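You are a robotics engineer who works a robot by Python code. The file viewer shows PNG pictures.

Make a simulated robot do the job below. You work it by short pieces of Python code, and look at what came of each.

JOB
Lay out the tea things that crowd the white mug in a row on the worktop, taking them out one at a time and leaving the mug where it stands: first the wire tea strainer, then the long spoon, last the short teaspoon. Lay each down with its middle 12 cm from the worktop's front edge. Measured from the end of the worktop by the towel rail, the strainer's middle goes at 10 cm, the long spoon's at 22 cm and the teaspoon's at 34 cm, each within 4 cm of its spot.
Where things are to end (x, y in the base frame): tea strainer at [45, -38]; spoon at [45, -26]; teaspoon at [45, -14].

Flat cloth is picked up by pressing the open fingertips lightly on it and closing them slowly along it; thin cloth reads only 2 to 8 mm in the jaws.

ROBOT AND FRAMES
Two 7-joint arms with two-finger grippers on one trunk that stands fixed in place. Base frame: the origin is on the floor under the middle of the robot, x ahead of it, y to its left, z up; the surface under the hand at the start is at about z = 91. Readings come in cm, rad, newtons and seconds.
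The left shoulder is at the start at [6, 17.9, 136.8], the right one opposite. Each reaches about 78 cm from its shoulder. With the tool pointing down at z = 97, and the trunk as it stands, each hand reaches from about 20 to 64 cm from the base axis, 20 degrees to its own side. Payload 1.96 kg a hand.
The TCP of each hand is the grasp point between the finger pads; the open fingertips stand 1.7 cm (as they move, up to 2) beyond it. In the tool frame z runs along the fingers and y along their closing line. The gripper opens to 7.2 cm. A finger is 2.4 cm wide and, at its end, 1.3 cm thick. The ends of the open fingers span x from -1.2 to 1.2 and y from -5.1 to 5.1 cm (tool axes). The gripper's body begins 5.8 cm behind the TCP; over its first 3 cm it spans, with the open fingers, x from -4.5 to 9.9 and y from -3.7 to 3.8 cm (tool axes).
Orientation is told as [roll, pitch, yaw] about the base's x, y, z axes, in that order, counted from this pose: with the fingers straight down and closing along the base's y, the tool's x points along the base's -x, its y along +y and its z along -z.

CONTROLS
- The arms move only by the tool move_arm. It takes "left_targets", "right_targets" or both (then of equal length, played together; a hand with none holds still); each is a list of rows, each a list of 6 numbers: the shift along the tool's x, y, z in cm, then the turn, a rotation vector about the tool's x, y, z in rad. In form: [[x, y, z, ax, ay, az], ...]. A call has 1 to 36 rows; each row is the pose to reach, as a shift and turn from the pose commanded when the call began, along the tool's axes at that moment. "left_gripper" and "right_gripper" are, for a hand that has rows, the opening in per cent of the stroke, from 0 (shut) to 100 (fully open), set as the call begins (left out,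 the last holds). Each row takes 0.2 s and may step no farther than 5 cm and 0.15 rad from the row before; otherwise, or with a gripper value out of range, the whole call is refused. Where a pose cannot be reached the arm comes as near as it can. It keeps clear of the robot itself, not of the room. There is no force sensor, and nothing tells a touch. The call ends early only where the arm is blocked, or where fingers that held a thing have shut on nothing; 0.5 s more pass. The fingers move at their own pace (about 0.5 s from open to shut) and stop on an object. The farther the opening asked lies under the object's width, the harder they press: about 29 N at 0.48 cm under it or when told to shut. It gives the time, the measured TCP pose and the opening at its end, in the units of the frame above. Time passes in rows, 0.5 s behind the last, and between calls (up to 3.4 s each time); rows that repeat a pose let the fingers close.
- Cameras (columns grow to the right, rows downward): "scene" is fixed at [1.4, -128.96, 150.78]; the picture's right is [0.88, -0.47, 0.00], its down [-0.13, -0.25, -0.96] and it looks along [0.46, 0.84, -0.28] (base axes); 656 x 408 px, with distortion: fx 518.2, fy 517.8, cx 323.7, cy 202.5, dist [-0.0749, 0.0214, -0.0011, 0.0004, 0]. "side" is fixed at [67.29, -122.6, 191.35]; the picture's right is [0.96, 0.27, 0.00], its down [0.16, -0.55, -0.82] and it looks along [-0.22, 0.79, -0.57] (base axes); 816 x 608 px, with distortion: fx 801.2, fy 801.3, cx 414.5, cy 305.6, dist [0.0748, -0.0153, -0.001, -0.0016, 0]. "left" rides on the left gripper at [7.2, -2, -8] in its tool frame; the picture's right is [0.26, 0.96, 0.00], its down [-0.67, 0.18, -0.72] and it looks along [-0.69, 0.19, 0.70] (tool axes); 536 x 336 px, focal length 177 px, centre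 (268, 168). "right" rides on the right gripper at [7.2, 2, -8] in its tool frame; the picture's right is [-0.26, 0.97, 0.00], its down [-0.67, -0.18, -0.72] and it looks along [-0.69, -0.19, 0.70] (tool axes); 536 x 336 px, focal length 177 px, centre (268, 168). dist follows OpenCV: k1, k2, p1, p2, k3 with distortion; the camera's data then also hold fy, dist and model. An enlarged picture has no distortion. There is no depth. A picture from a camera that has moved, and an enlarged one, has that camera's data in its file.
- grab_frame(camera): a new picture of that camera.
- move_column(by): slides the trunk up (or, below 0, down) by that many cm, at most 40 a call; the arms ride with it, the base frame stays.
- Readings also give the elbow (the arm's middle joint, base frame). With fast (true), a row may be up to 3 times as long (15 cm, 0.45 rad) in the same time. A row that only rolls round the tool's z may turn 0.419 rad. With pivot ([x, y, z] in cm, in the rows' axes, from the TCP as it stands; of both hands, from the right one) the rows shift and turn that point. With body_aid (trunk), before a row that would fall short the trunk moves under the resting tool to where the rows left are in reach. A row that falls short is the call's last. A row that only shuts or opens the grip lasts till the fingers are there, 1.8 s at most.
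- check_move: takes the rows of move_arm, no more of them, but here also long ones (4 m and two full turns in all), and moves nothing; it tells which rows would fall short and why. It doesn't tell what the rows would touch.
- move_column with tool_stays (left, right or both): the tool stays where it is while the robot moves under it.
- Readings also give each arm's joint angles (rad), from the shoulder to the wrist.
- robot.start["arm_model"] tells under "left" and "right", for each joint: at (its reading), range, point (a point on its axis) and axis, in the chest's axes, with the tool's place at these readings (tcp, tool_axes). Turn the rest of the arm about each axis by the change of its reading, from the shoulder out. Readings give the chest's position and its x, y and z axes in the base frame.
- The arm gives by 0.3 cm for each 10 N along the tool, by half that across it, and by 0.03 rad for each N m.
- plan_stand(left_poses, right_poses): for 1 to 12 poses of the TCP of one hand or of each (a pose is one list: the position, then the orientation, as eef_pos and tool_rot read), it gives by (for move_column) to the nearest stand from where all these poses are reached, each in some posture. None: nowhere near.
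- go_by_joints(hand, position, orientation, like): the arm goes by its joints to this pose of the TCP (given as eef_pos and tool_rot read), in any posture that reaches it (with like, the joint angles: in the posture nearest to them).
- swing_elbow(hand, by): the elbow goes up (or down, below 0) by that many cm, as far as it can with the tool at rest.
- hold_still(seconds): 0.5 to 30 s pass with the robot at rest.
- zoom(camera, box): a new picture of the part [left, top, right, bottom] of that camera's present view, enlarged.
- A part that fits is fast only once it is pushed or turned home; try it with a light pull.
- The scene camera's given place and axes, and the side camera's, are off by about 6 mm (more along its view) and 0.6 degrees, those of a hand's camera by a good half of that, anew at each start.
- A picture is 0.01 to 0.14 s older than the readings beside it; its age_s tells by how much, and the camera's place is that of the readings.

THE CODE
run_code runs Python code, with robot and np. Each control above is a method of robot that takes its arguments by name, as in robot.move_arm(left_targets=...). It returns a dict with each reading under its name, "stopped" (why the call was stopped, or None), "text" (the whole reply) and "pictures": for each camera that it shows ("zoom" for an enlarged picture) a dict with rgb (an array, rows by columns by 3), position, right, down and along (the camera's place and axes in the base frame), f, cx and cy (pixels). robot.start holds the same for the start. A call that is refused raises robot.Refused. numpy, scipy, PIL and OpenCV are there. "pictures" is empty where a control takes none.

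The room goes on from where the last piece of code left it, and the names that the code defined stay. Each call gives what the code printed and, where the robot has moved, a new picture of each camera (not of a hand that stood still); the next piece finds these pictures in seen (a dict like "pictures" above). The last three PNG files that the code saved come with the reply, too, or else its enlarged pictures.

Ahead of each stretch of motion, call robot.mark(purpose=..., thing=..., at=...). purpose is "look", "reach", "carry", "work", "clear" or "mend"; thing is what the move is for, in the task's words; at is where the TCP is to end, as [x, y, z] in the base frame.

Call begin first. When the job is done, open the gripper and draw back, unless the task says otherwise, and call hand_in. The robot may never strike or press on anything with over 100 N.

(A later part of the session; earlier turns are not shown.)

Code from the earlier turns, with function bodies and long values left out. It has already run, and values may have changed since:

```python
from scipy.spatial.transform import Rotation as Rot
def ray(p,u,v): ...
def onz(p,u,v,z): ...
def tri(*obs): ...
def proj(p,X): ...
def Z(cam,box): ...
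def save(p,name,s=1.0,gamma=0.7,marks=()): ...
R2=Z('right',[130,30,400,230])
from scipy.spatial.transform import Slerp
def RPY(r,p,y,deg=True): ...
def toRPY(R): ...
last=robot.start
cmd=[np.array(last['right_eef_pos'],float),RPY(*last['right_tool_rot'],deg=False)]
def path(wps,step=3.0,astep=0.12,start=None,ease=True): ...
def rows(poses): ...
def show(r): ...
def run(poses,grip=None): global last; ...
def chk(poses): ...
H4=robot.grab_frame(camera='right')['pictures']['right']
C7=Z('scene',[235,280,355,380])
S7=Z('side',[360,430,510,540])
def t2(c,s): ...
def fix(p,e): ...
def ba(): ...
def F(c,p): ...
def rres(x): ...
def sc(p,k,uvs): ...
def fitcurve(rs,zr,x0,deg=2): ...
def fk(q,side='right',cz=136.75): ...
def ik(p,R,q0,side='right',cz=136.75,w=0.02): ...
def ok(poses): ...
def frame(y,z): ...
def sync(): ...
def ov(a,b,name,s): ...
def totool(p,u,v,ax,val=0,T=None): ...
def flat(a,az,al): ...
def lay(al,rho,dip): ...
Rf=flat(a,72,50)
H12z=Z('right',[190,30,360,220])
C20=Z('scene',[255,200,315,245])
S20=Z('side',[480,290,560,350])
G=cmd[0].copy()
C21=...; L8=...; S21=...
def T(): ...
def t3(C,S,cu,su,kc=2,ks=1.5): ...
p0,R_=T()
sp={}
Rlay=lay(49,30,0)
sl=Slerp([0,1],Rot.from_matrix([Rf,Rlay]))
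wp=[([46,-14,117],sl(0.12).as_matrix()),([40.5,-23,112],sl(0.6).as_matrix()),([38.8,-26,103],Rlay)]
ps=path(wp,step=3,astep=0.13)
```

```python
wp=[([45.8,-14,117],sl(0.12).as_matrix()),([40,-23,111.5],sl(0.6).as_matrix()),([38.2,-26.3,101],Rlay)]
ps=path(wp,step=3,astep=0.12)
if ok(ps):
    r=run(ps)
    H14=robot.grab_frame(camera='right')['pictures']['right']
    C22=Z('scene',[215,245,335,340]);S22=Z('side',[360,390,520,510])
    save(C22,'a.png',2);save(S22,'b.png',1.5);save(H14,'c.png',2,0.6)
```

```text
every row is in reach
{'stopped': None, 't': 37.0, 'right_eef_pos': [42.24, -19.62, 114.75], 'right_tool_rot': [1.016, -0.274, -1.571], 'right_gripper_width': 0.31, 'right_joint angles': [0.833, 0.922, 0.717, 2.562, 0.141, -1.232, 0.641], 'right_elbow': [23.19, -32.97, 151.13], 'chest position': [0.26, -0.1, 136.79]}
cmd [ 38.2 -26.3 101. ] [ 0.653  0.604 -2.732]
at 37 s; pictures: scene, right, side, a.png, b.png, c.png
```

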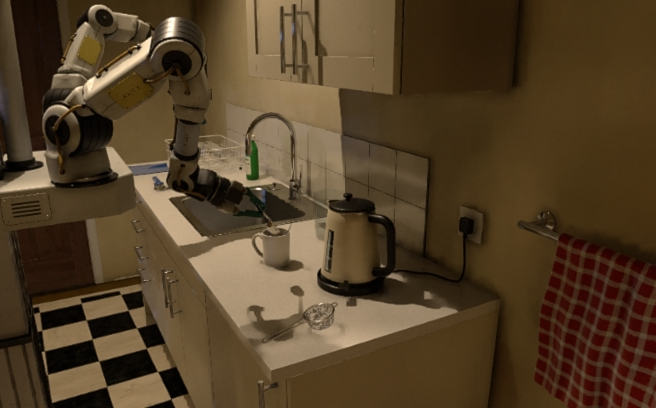

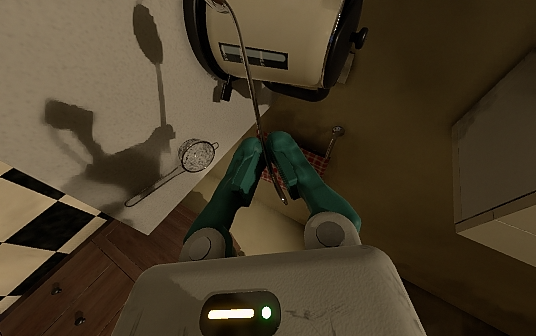

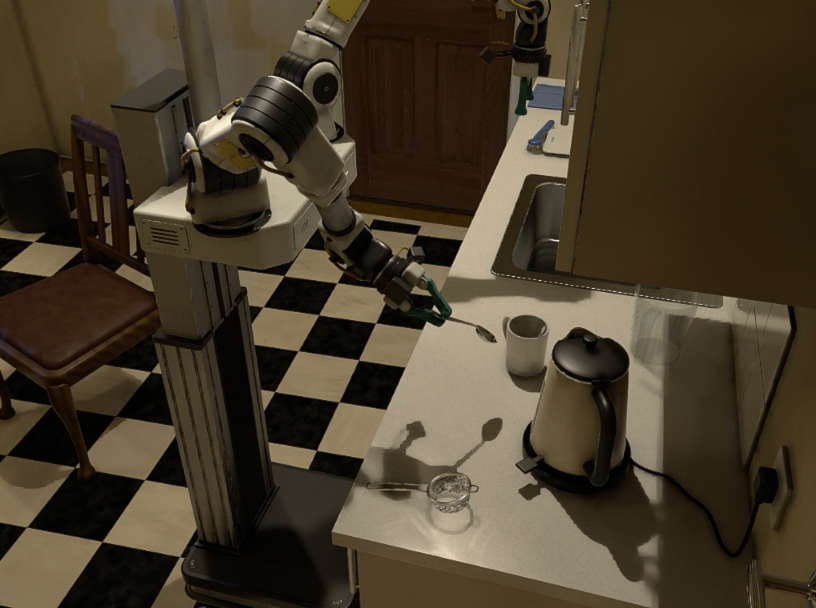

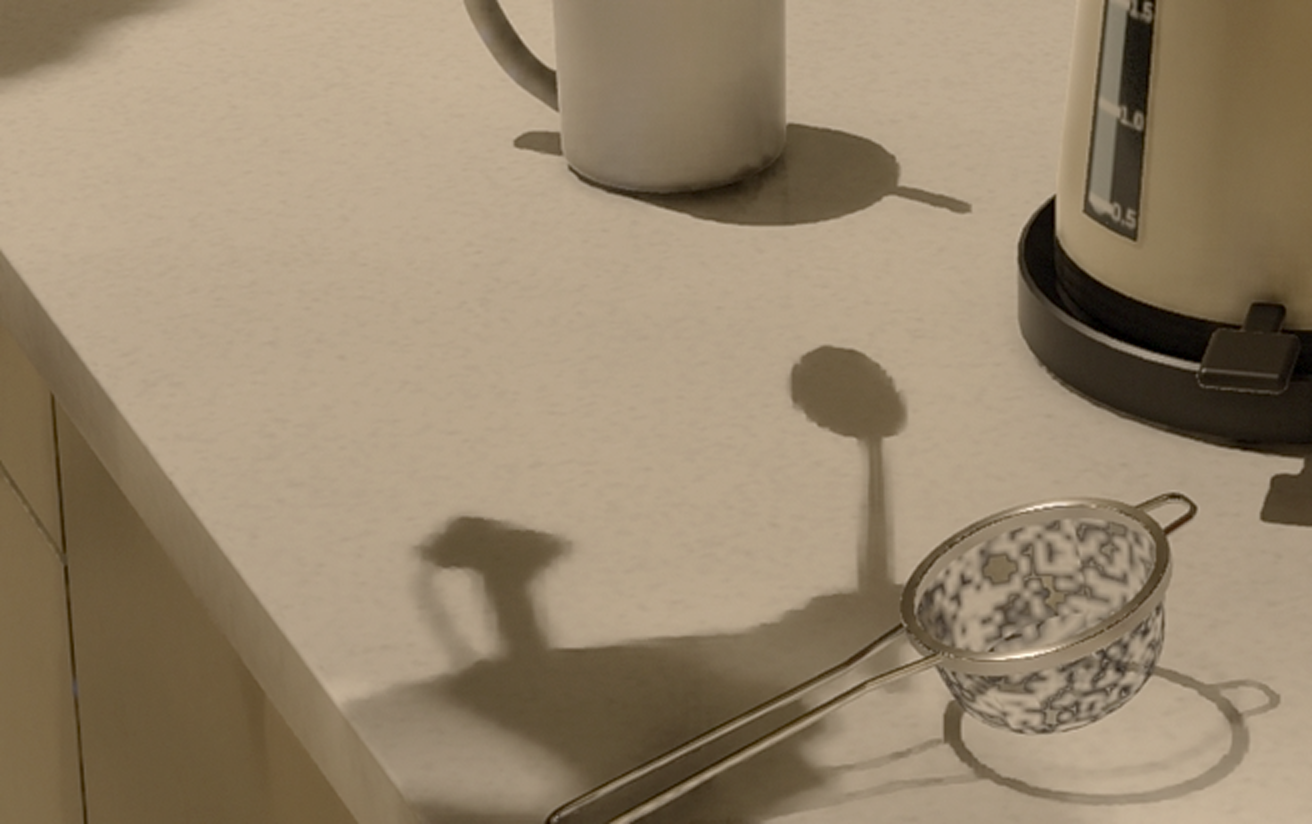

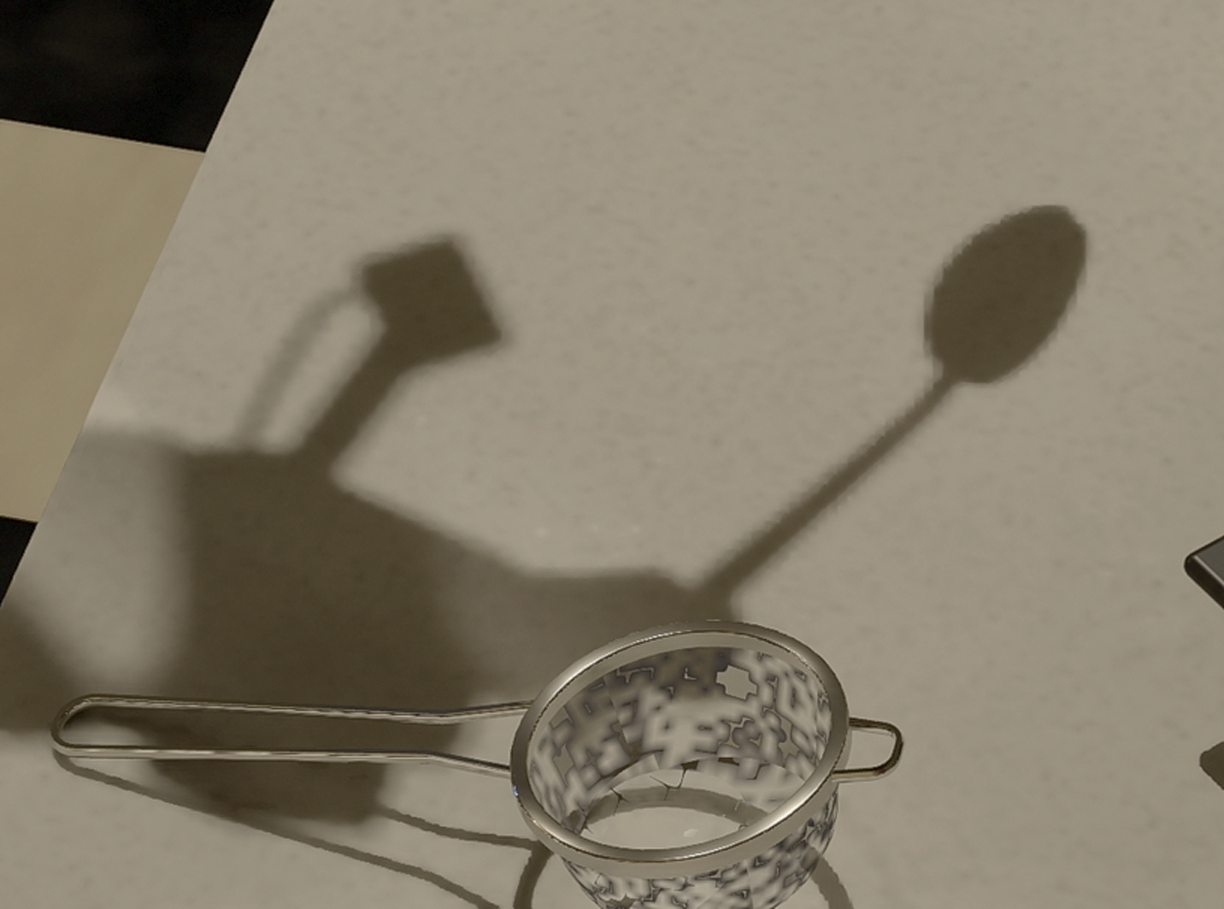

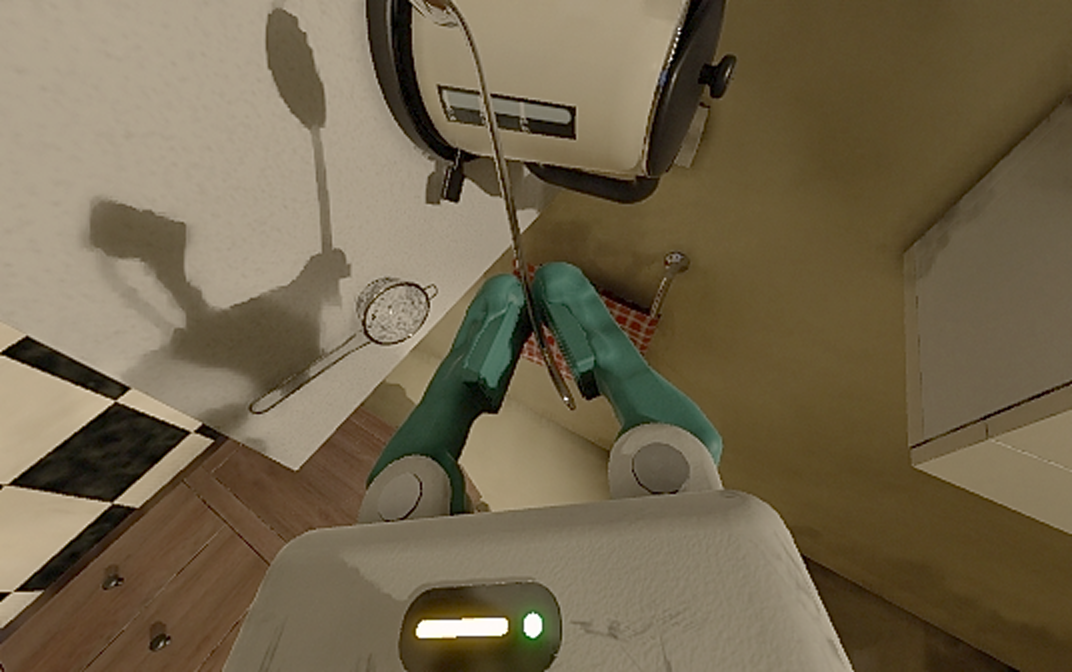

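```python
print([l_ for l_ in r['text'].split('\n') if 'reach' in l_ or 'short' in l_])
sync()
_run=run
def run(poses,grip=None):
    r=_run(poses,grip)
    bad=[l_ for l_ in r['text'].split('\n') if 'reach' in l_ or 'short' in l_]
    if bad or r['stopped']: print('!!',bad);sync()
    return r
sl=Slerp([0,1],Rot.from_matrix([cmd[1],Rlay]))
ps=path([([40.6,-23.5,107.5],sl(0.45).as_matrix()),([38.2,-26.3,100],Rlay)],step=3,astep=0.12)
q=last['right_joint angles']
for p,R in ps[::2]:
    q,e=ik(p,R,q);print(p.round(1),q.round(2),(p+R@sp['tip']).round(1))
if ok(ps):
    r=run(ps)
    H14=robot.grab_frame(camera='right')['pictures']['right']
    C22=Z('scene',[215,245,335,340]);S22=Z('side',[360,390,520,510])
    save(C22,'a.png',2);save(S22,'b.png',1.5);save(H14,'c.png',2,0.6)
```

```text
['right hand out of reach, approached as far as the arm can: row 8 (row 8: joint 4 at its end (1 is at the shoulder); short by 0.7 cm and 0.052 rad)']
[ 42.1 -20.  114. ] [ 0.84  0.97  0.7   2.55  0.13 -1.25  0.68] [ 51.6 -10.6 104.9]
[ 41.5 -21.6 111.3] [ 0.89  1.12  0.67  2.49  0.08 -1.33  0.82] [ 52.8 -12.6 103.9]
[ 40.9 -23.  108.6] [ 0.94  1.25  0.65  2.44  0.04 -1.38  0.97] [ 53.8 -15.  103. ]
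[ 40.2 -24.1 106.2] [ 1.01  1.37  0.64  2.39  0.02 -1.4   1.11] [ 54.5 -17.6 102.1]
[ 39.5 -25.  103.8] [ 1.08  1.48  0.64  2.33  0.   -1.4   1.25] [ 54.8 -20.5 101.1]
[ 38.8 -25.8 101.6] [ 1.15  1.57  0.64  2.29 -0.01 -1.38  1.38] [ 54.7 -23.6  99.9]
[ 38.2 -26.3 100. ] [ 1.21  1.64  0.65  2.25 -0.02 -1.36  1.48] [ 54.4 -25.9  98.8]
every row is in reach
{'stopped': None, 't': 40.1, 'right_eef_pos': [38.19, -26.17, 99.97], 'right_tool_rot': [0.648, 0.601, -2.73], 'right_gripper_width': 0.31, 'right_joint angles': [1.216, 1.644, 0.649, 2.257, -0.019, -1.361, 1.477], 'right_elbow': [17.13, -42.21, 132.18], 'chest position': [0.24, -0.13, 136.77]}
cmd [ 38.2 -26.3 100. ] [ 0.653  0.604 -2.732]
at 40 s; pictures: scene, right, side, a.png, b.png, c.png
```

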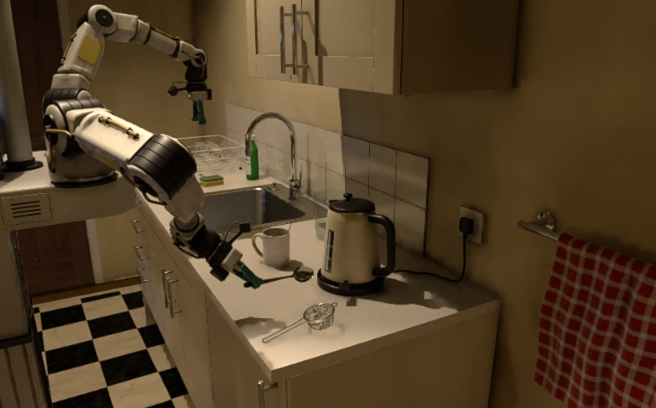

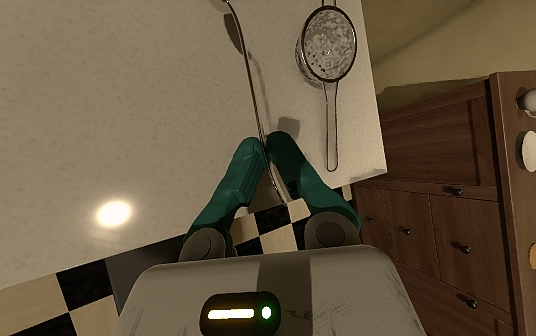

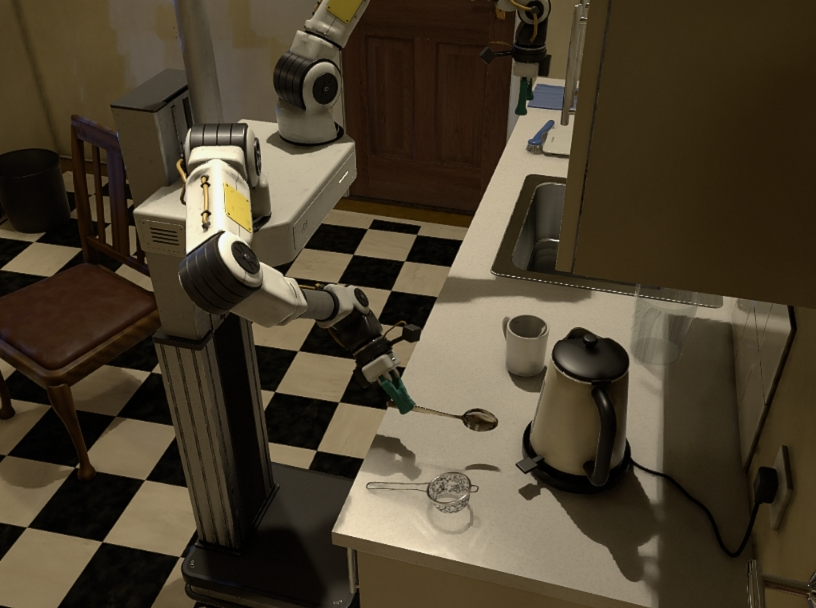

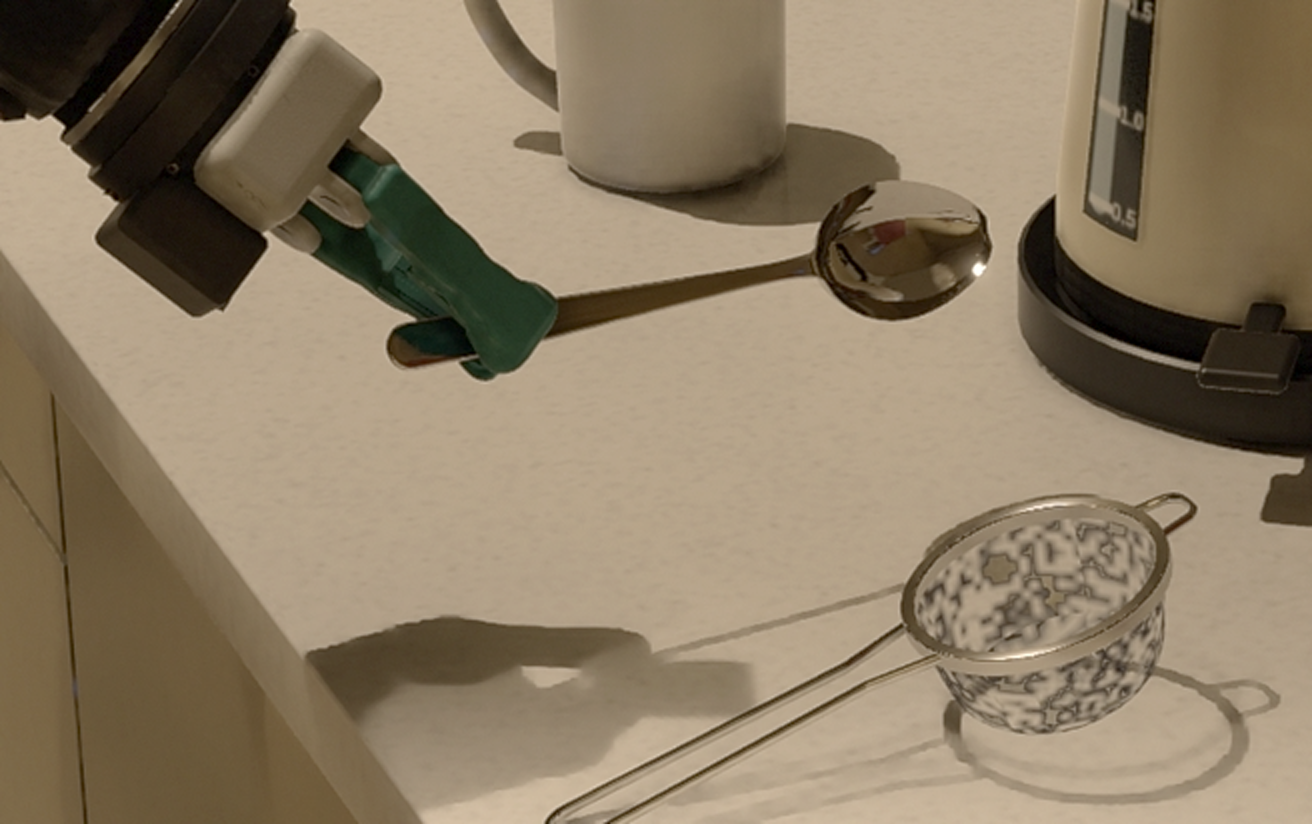

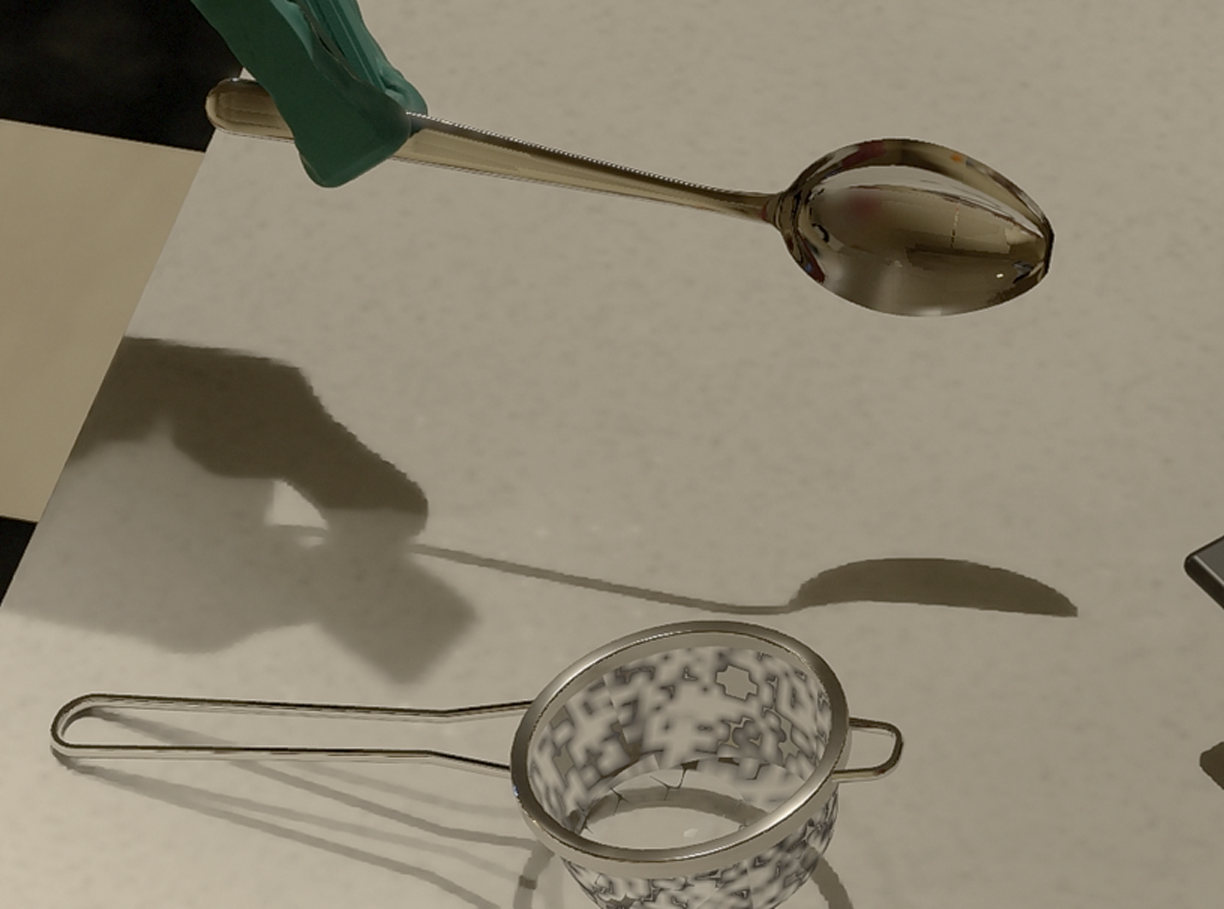

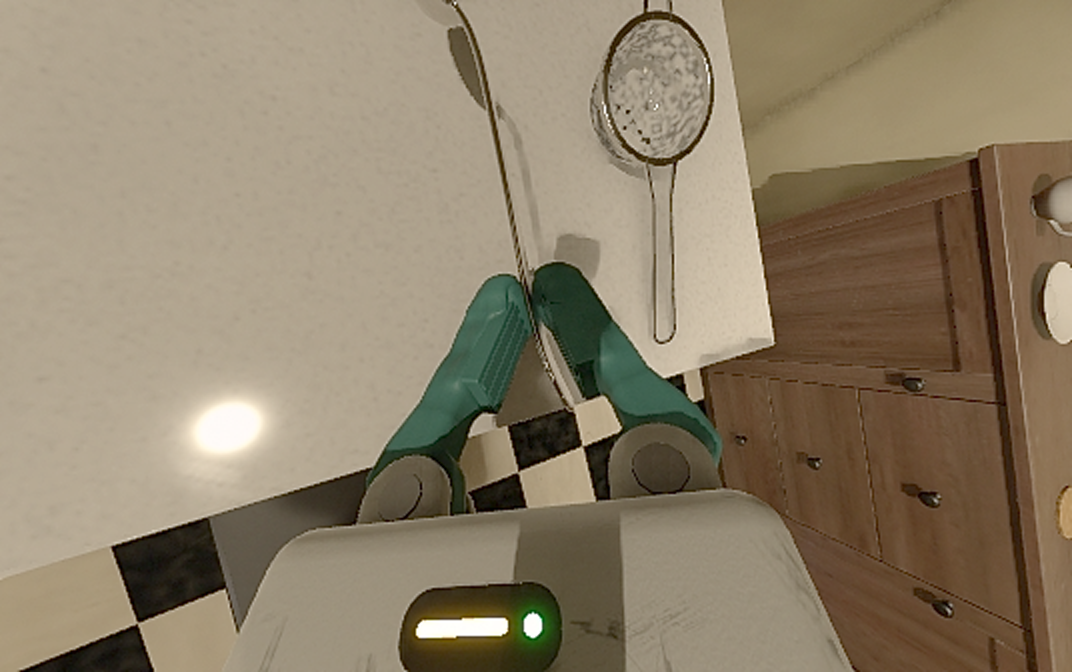

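```python
for n,cu,su in [('end',(388,345),(207,104)),('neck',(818,263),(777,210)),('tip',(991,247),(1052,252)),('low edge',(897,320),(905,315)),('top edge',(893,181),(915,140)),('finger',(505,373),(330,186)),('strainer tip',(552,820),(57,727)),('hook shadow',(1273,695),(0,0))][:-1]:
    print(n,t3(C22,S22,cu,su))
C23=Z('scene',[235,280,355,380]);S23=Z('side',[350,430,500,540]);save(C23,'a.png',2);save(S23,'b.png',1.5)
print(t3(C7,S7,(411,535),(32,521)))
print(tri((F('r',H14),774/2,346/2),(F('r',H4),64.3,34),(F('r',R2),77,63.5)))
ok(path([([38.2,-26.4,93.9],Rlay)],step=1.5))
```

```text
end (array([ 35.43, -27.04, 100.31]), [0.03, 0.03])
neck (array([ 48.18, -26.23,  99.56]), [0.0, 0.0])
tip (array([ 54.13, -24.9 ,  98.37]), [0.18, 0.18])
low edge (array([ 50.98, -25.68,  96.85]), [0.16, 0.16])
top edge (array([ 50.98, -25.08, 101.1 ]), [0.14, 0.14])
finger (array([ 38.41, -27.58,  99.07]), [0.01, 0.01])
strainer tip (array([ 35.29, -38.11,  92.19]), [0.13, 0.13])
(array([ 35.16, -39.28,  91.63]), [0.06, 0.06])
(array([ 32.76, -47.84,  91.43]), [0.32, 0.18, 0.14])
every row is in reach
at 40 s; pictures: scene, side, a.png, b.png
```

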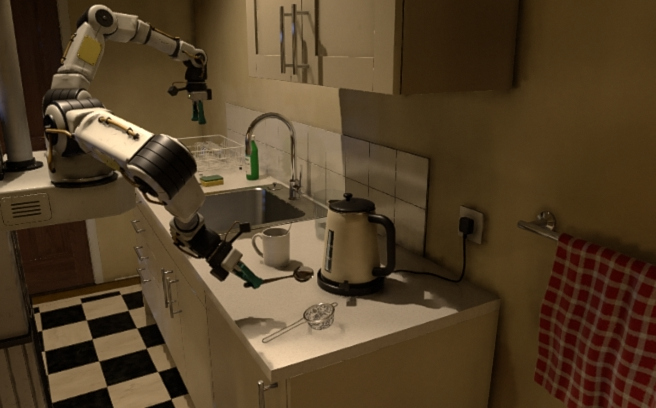

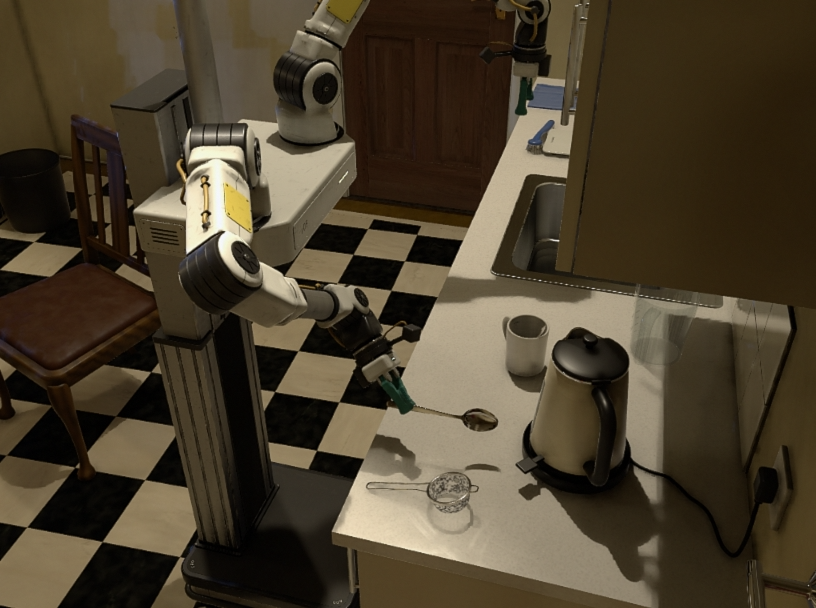

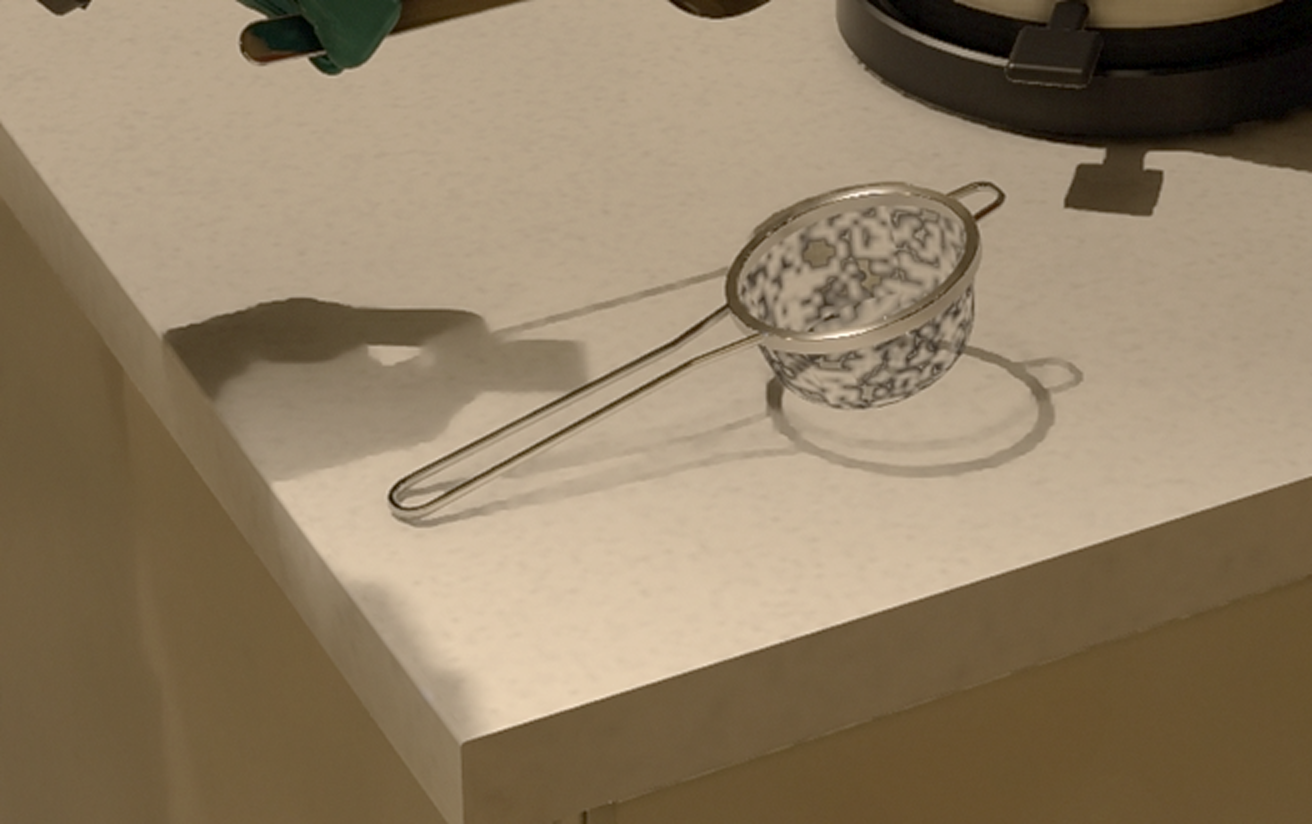

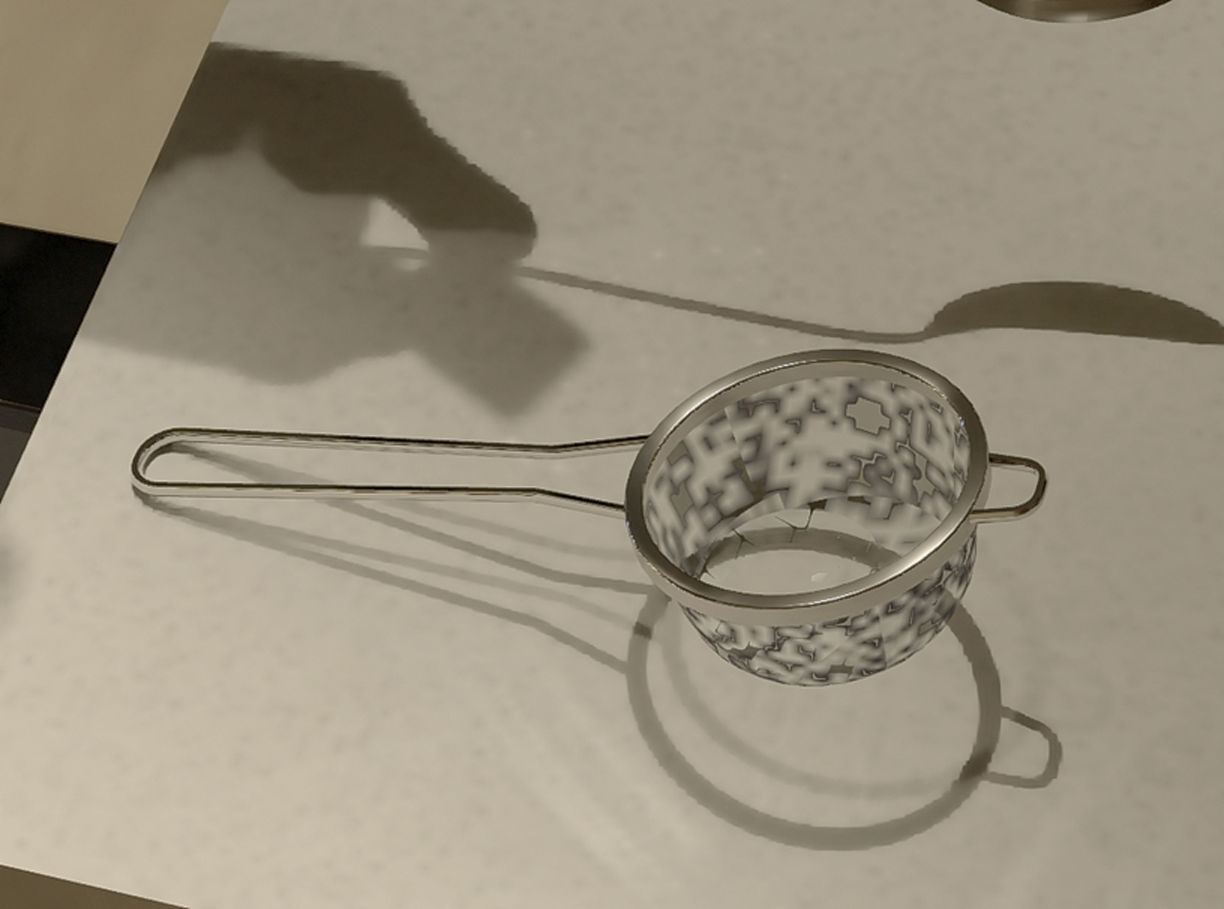

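```python
Rlay2=lay(49,30,-1.5)
r=run(path([([38.25,-26.6,95.5],Rlay2,2.0),([38.25,-26.6,94.2],Rlay2,0.8)]))
C24=Z('scene',[225,270,330,335]);S24=Z('side',[370,400,520,490])
save(C24,'a.png',2);save(S24,'b.png',1.5);save(Z('right',[190,60,360,220]),'c.png',2,0.6)
```

```text
{'stopped': None, 't': 41.4, 'right_eef_pos': [38.15, -26.66, 94.0], 'right_tool_rot': [0.662, 0.622, -2.725], 'right_gripper_width': 0.31, 'right_joint angles': [1.169, 1.791, 0.553, 2.051, -0.147, -1.314, 1.555], 'right_elbow': [17.86, -40.66, 128.22], 'chest position': [0.26, -0.12, 136.77]}
cmd [ 38.25 -26.6   94.2 ] [ 0.666  0.628 -2.724]
at 41 s; pictures: scene, right, side, a.png, b.png, c.png
```

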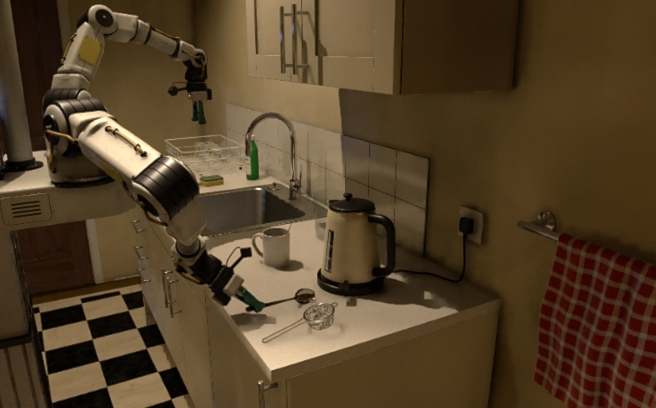

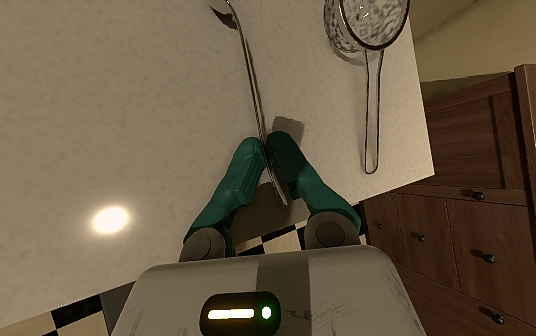

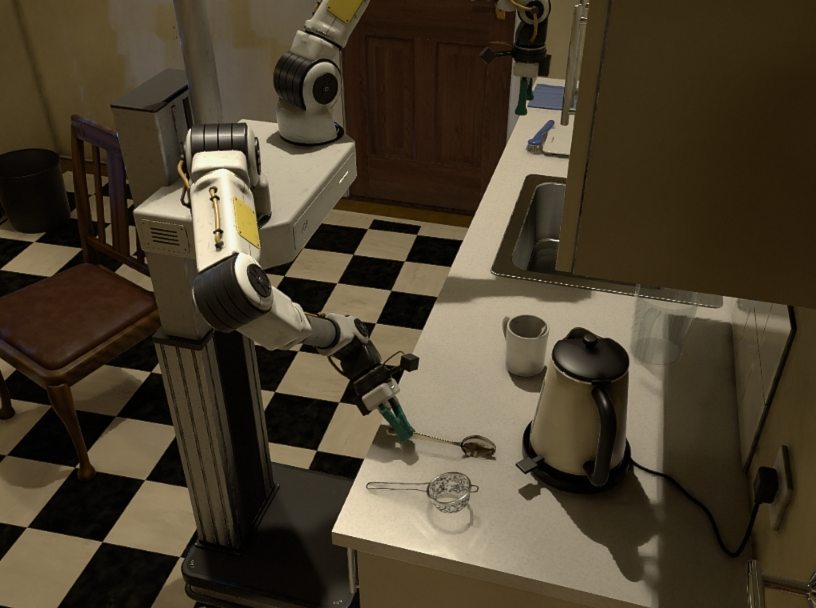

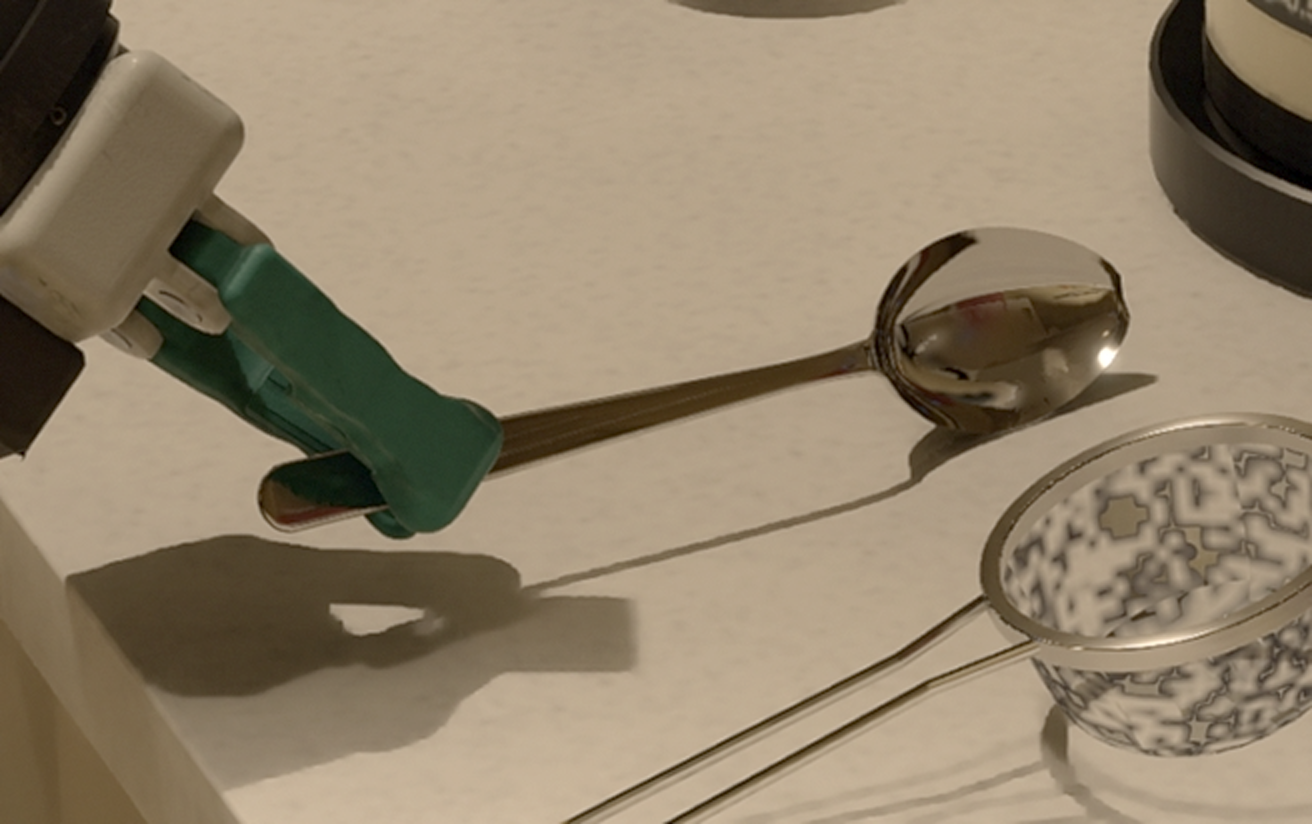

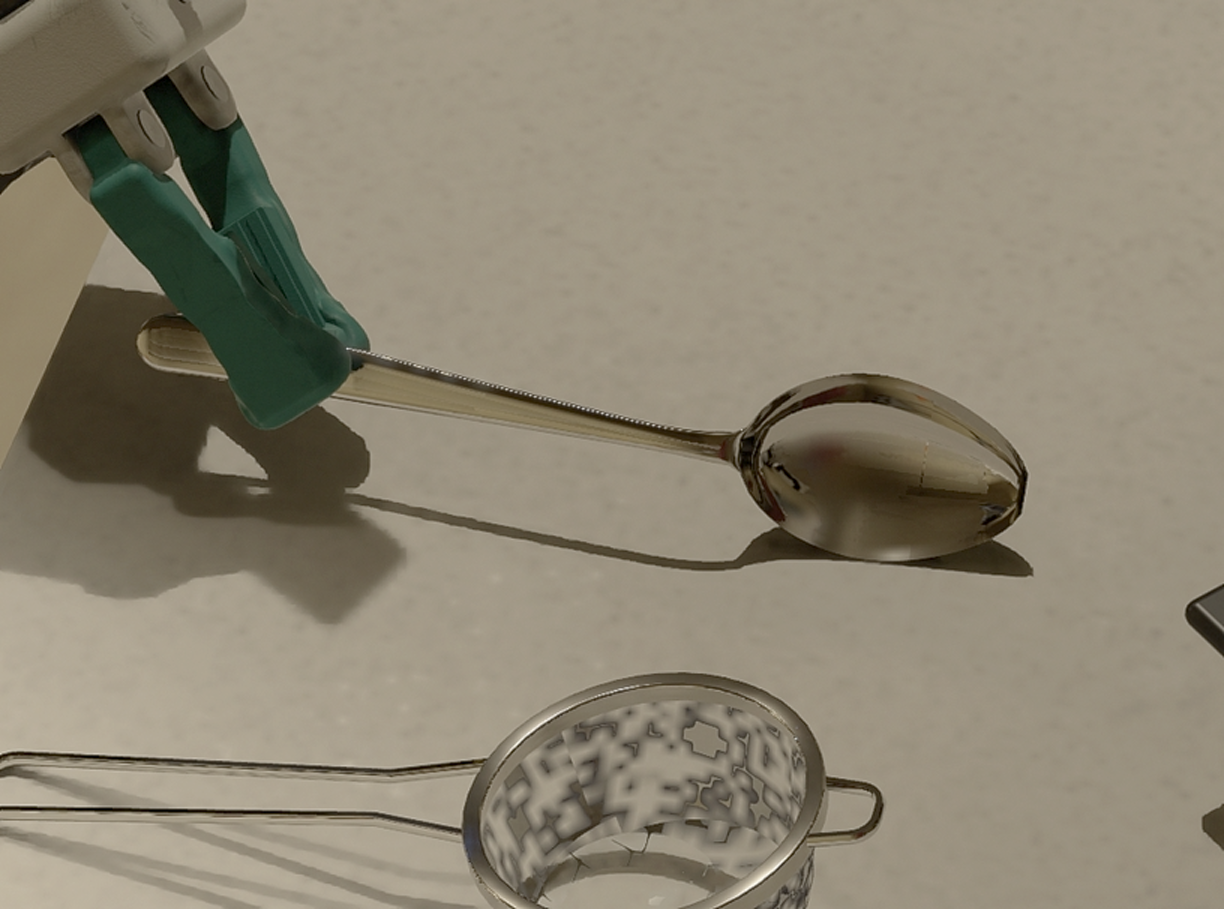

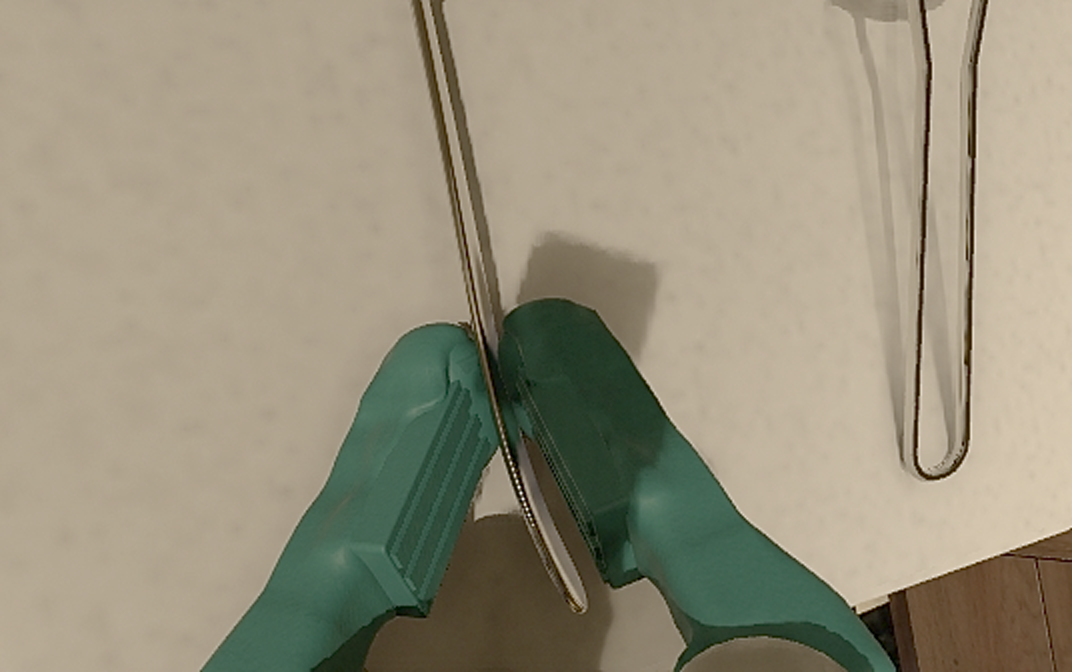

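```python
robot.mark(purpose='clear',thing='long spoon',at=[38,-25,98])
r=run([(cmd[0]+[0,0.15,0.15],Rlay2)],24)
C25=Z('scene',[225,270,330,335]);S25=Z('side',[370,400,520,490])
save(C25,'a.png',2);save(S25,'b.png',1.5);save(Z('right',[190,60,360,220]),'c.png',2,0.6)
```

```text
{'stopped': None, 't': 42.3, 'right_eef_pos': [38.33, -26.43, 94.23], 'right_tool_rot': [0.658, 0.62, -2.725], 'right_gripper_width': 1.71, 'right_joint angles': [1.168, 1.789, 0.559, 2.054, -0.14, -1.318, 1.552], 'right_elbow': [17.79, -40.77, 128.02], 'chest position': [0.24, -0.12, 136.77]}
cmd [ 38.25 -26.45  94.35] [ 0.666  0.628 -2.724]
at 42 s; pictures: scene, right, side, a.png, b.png, c.png
```

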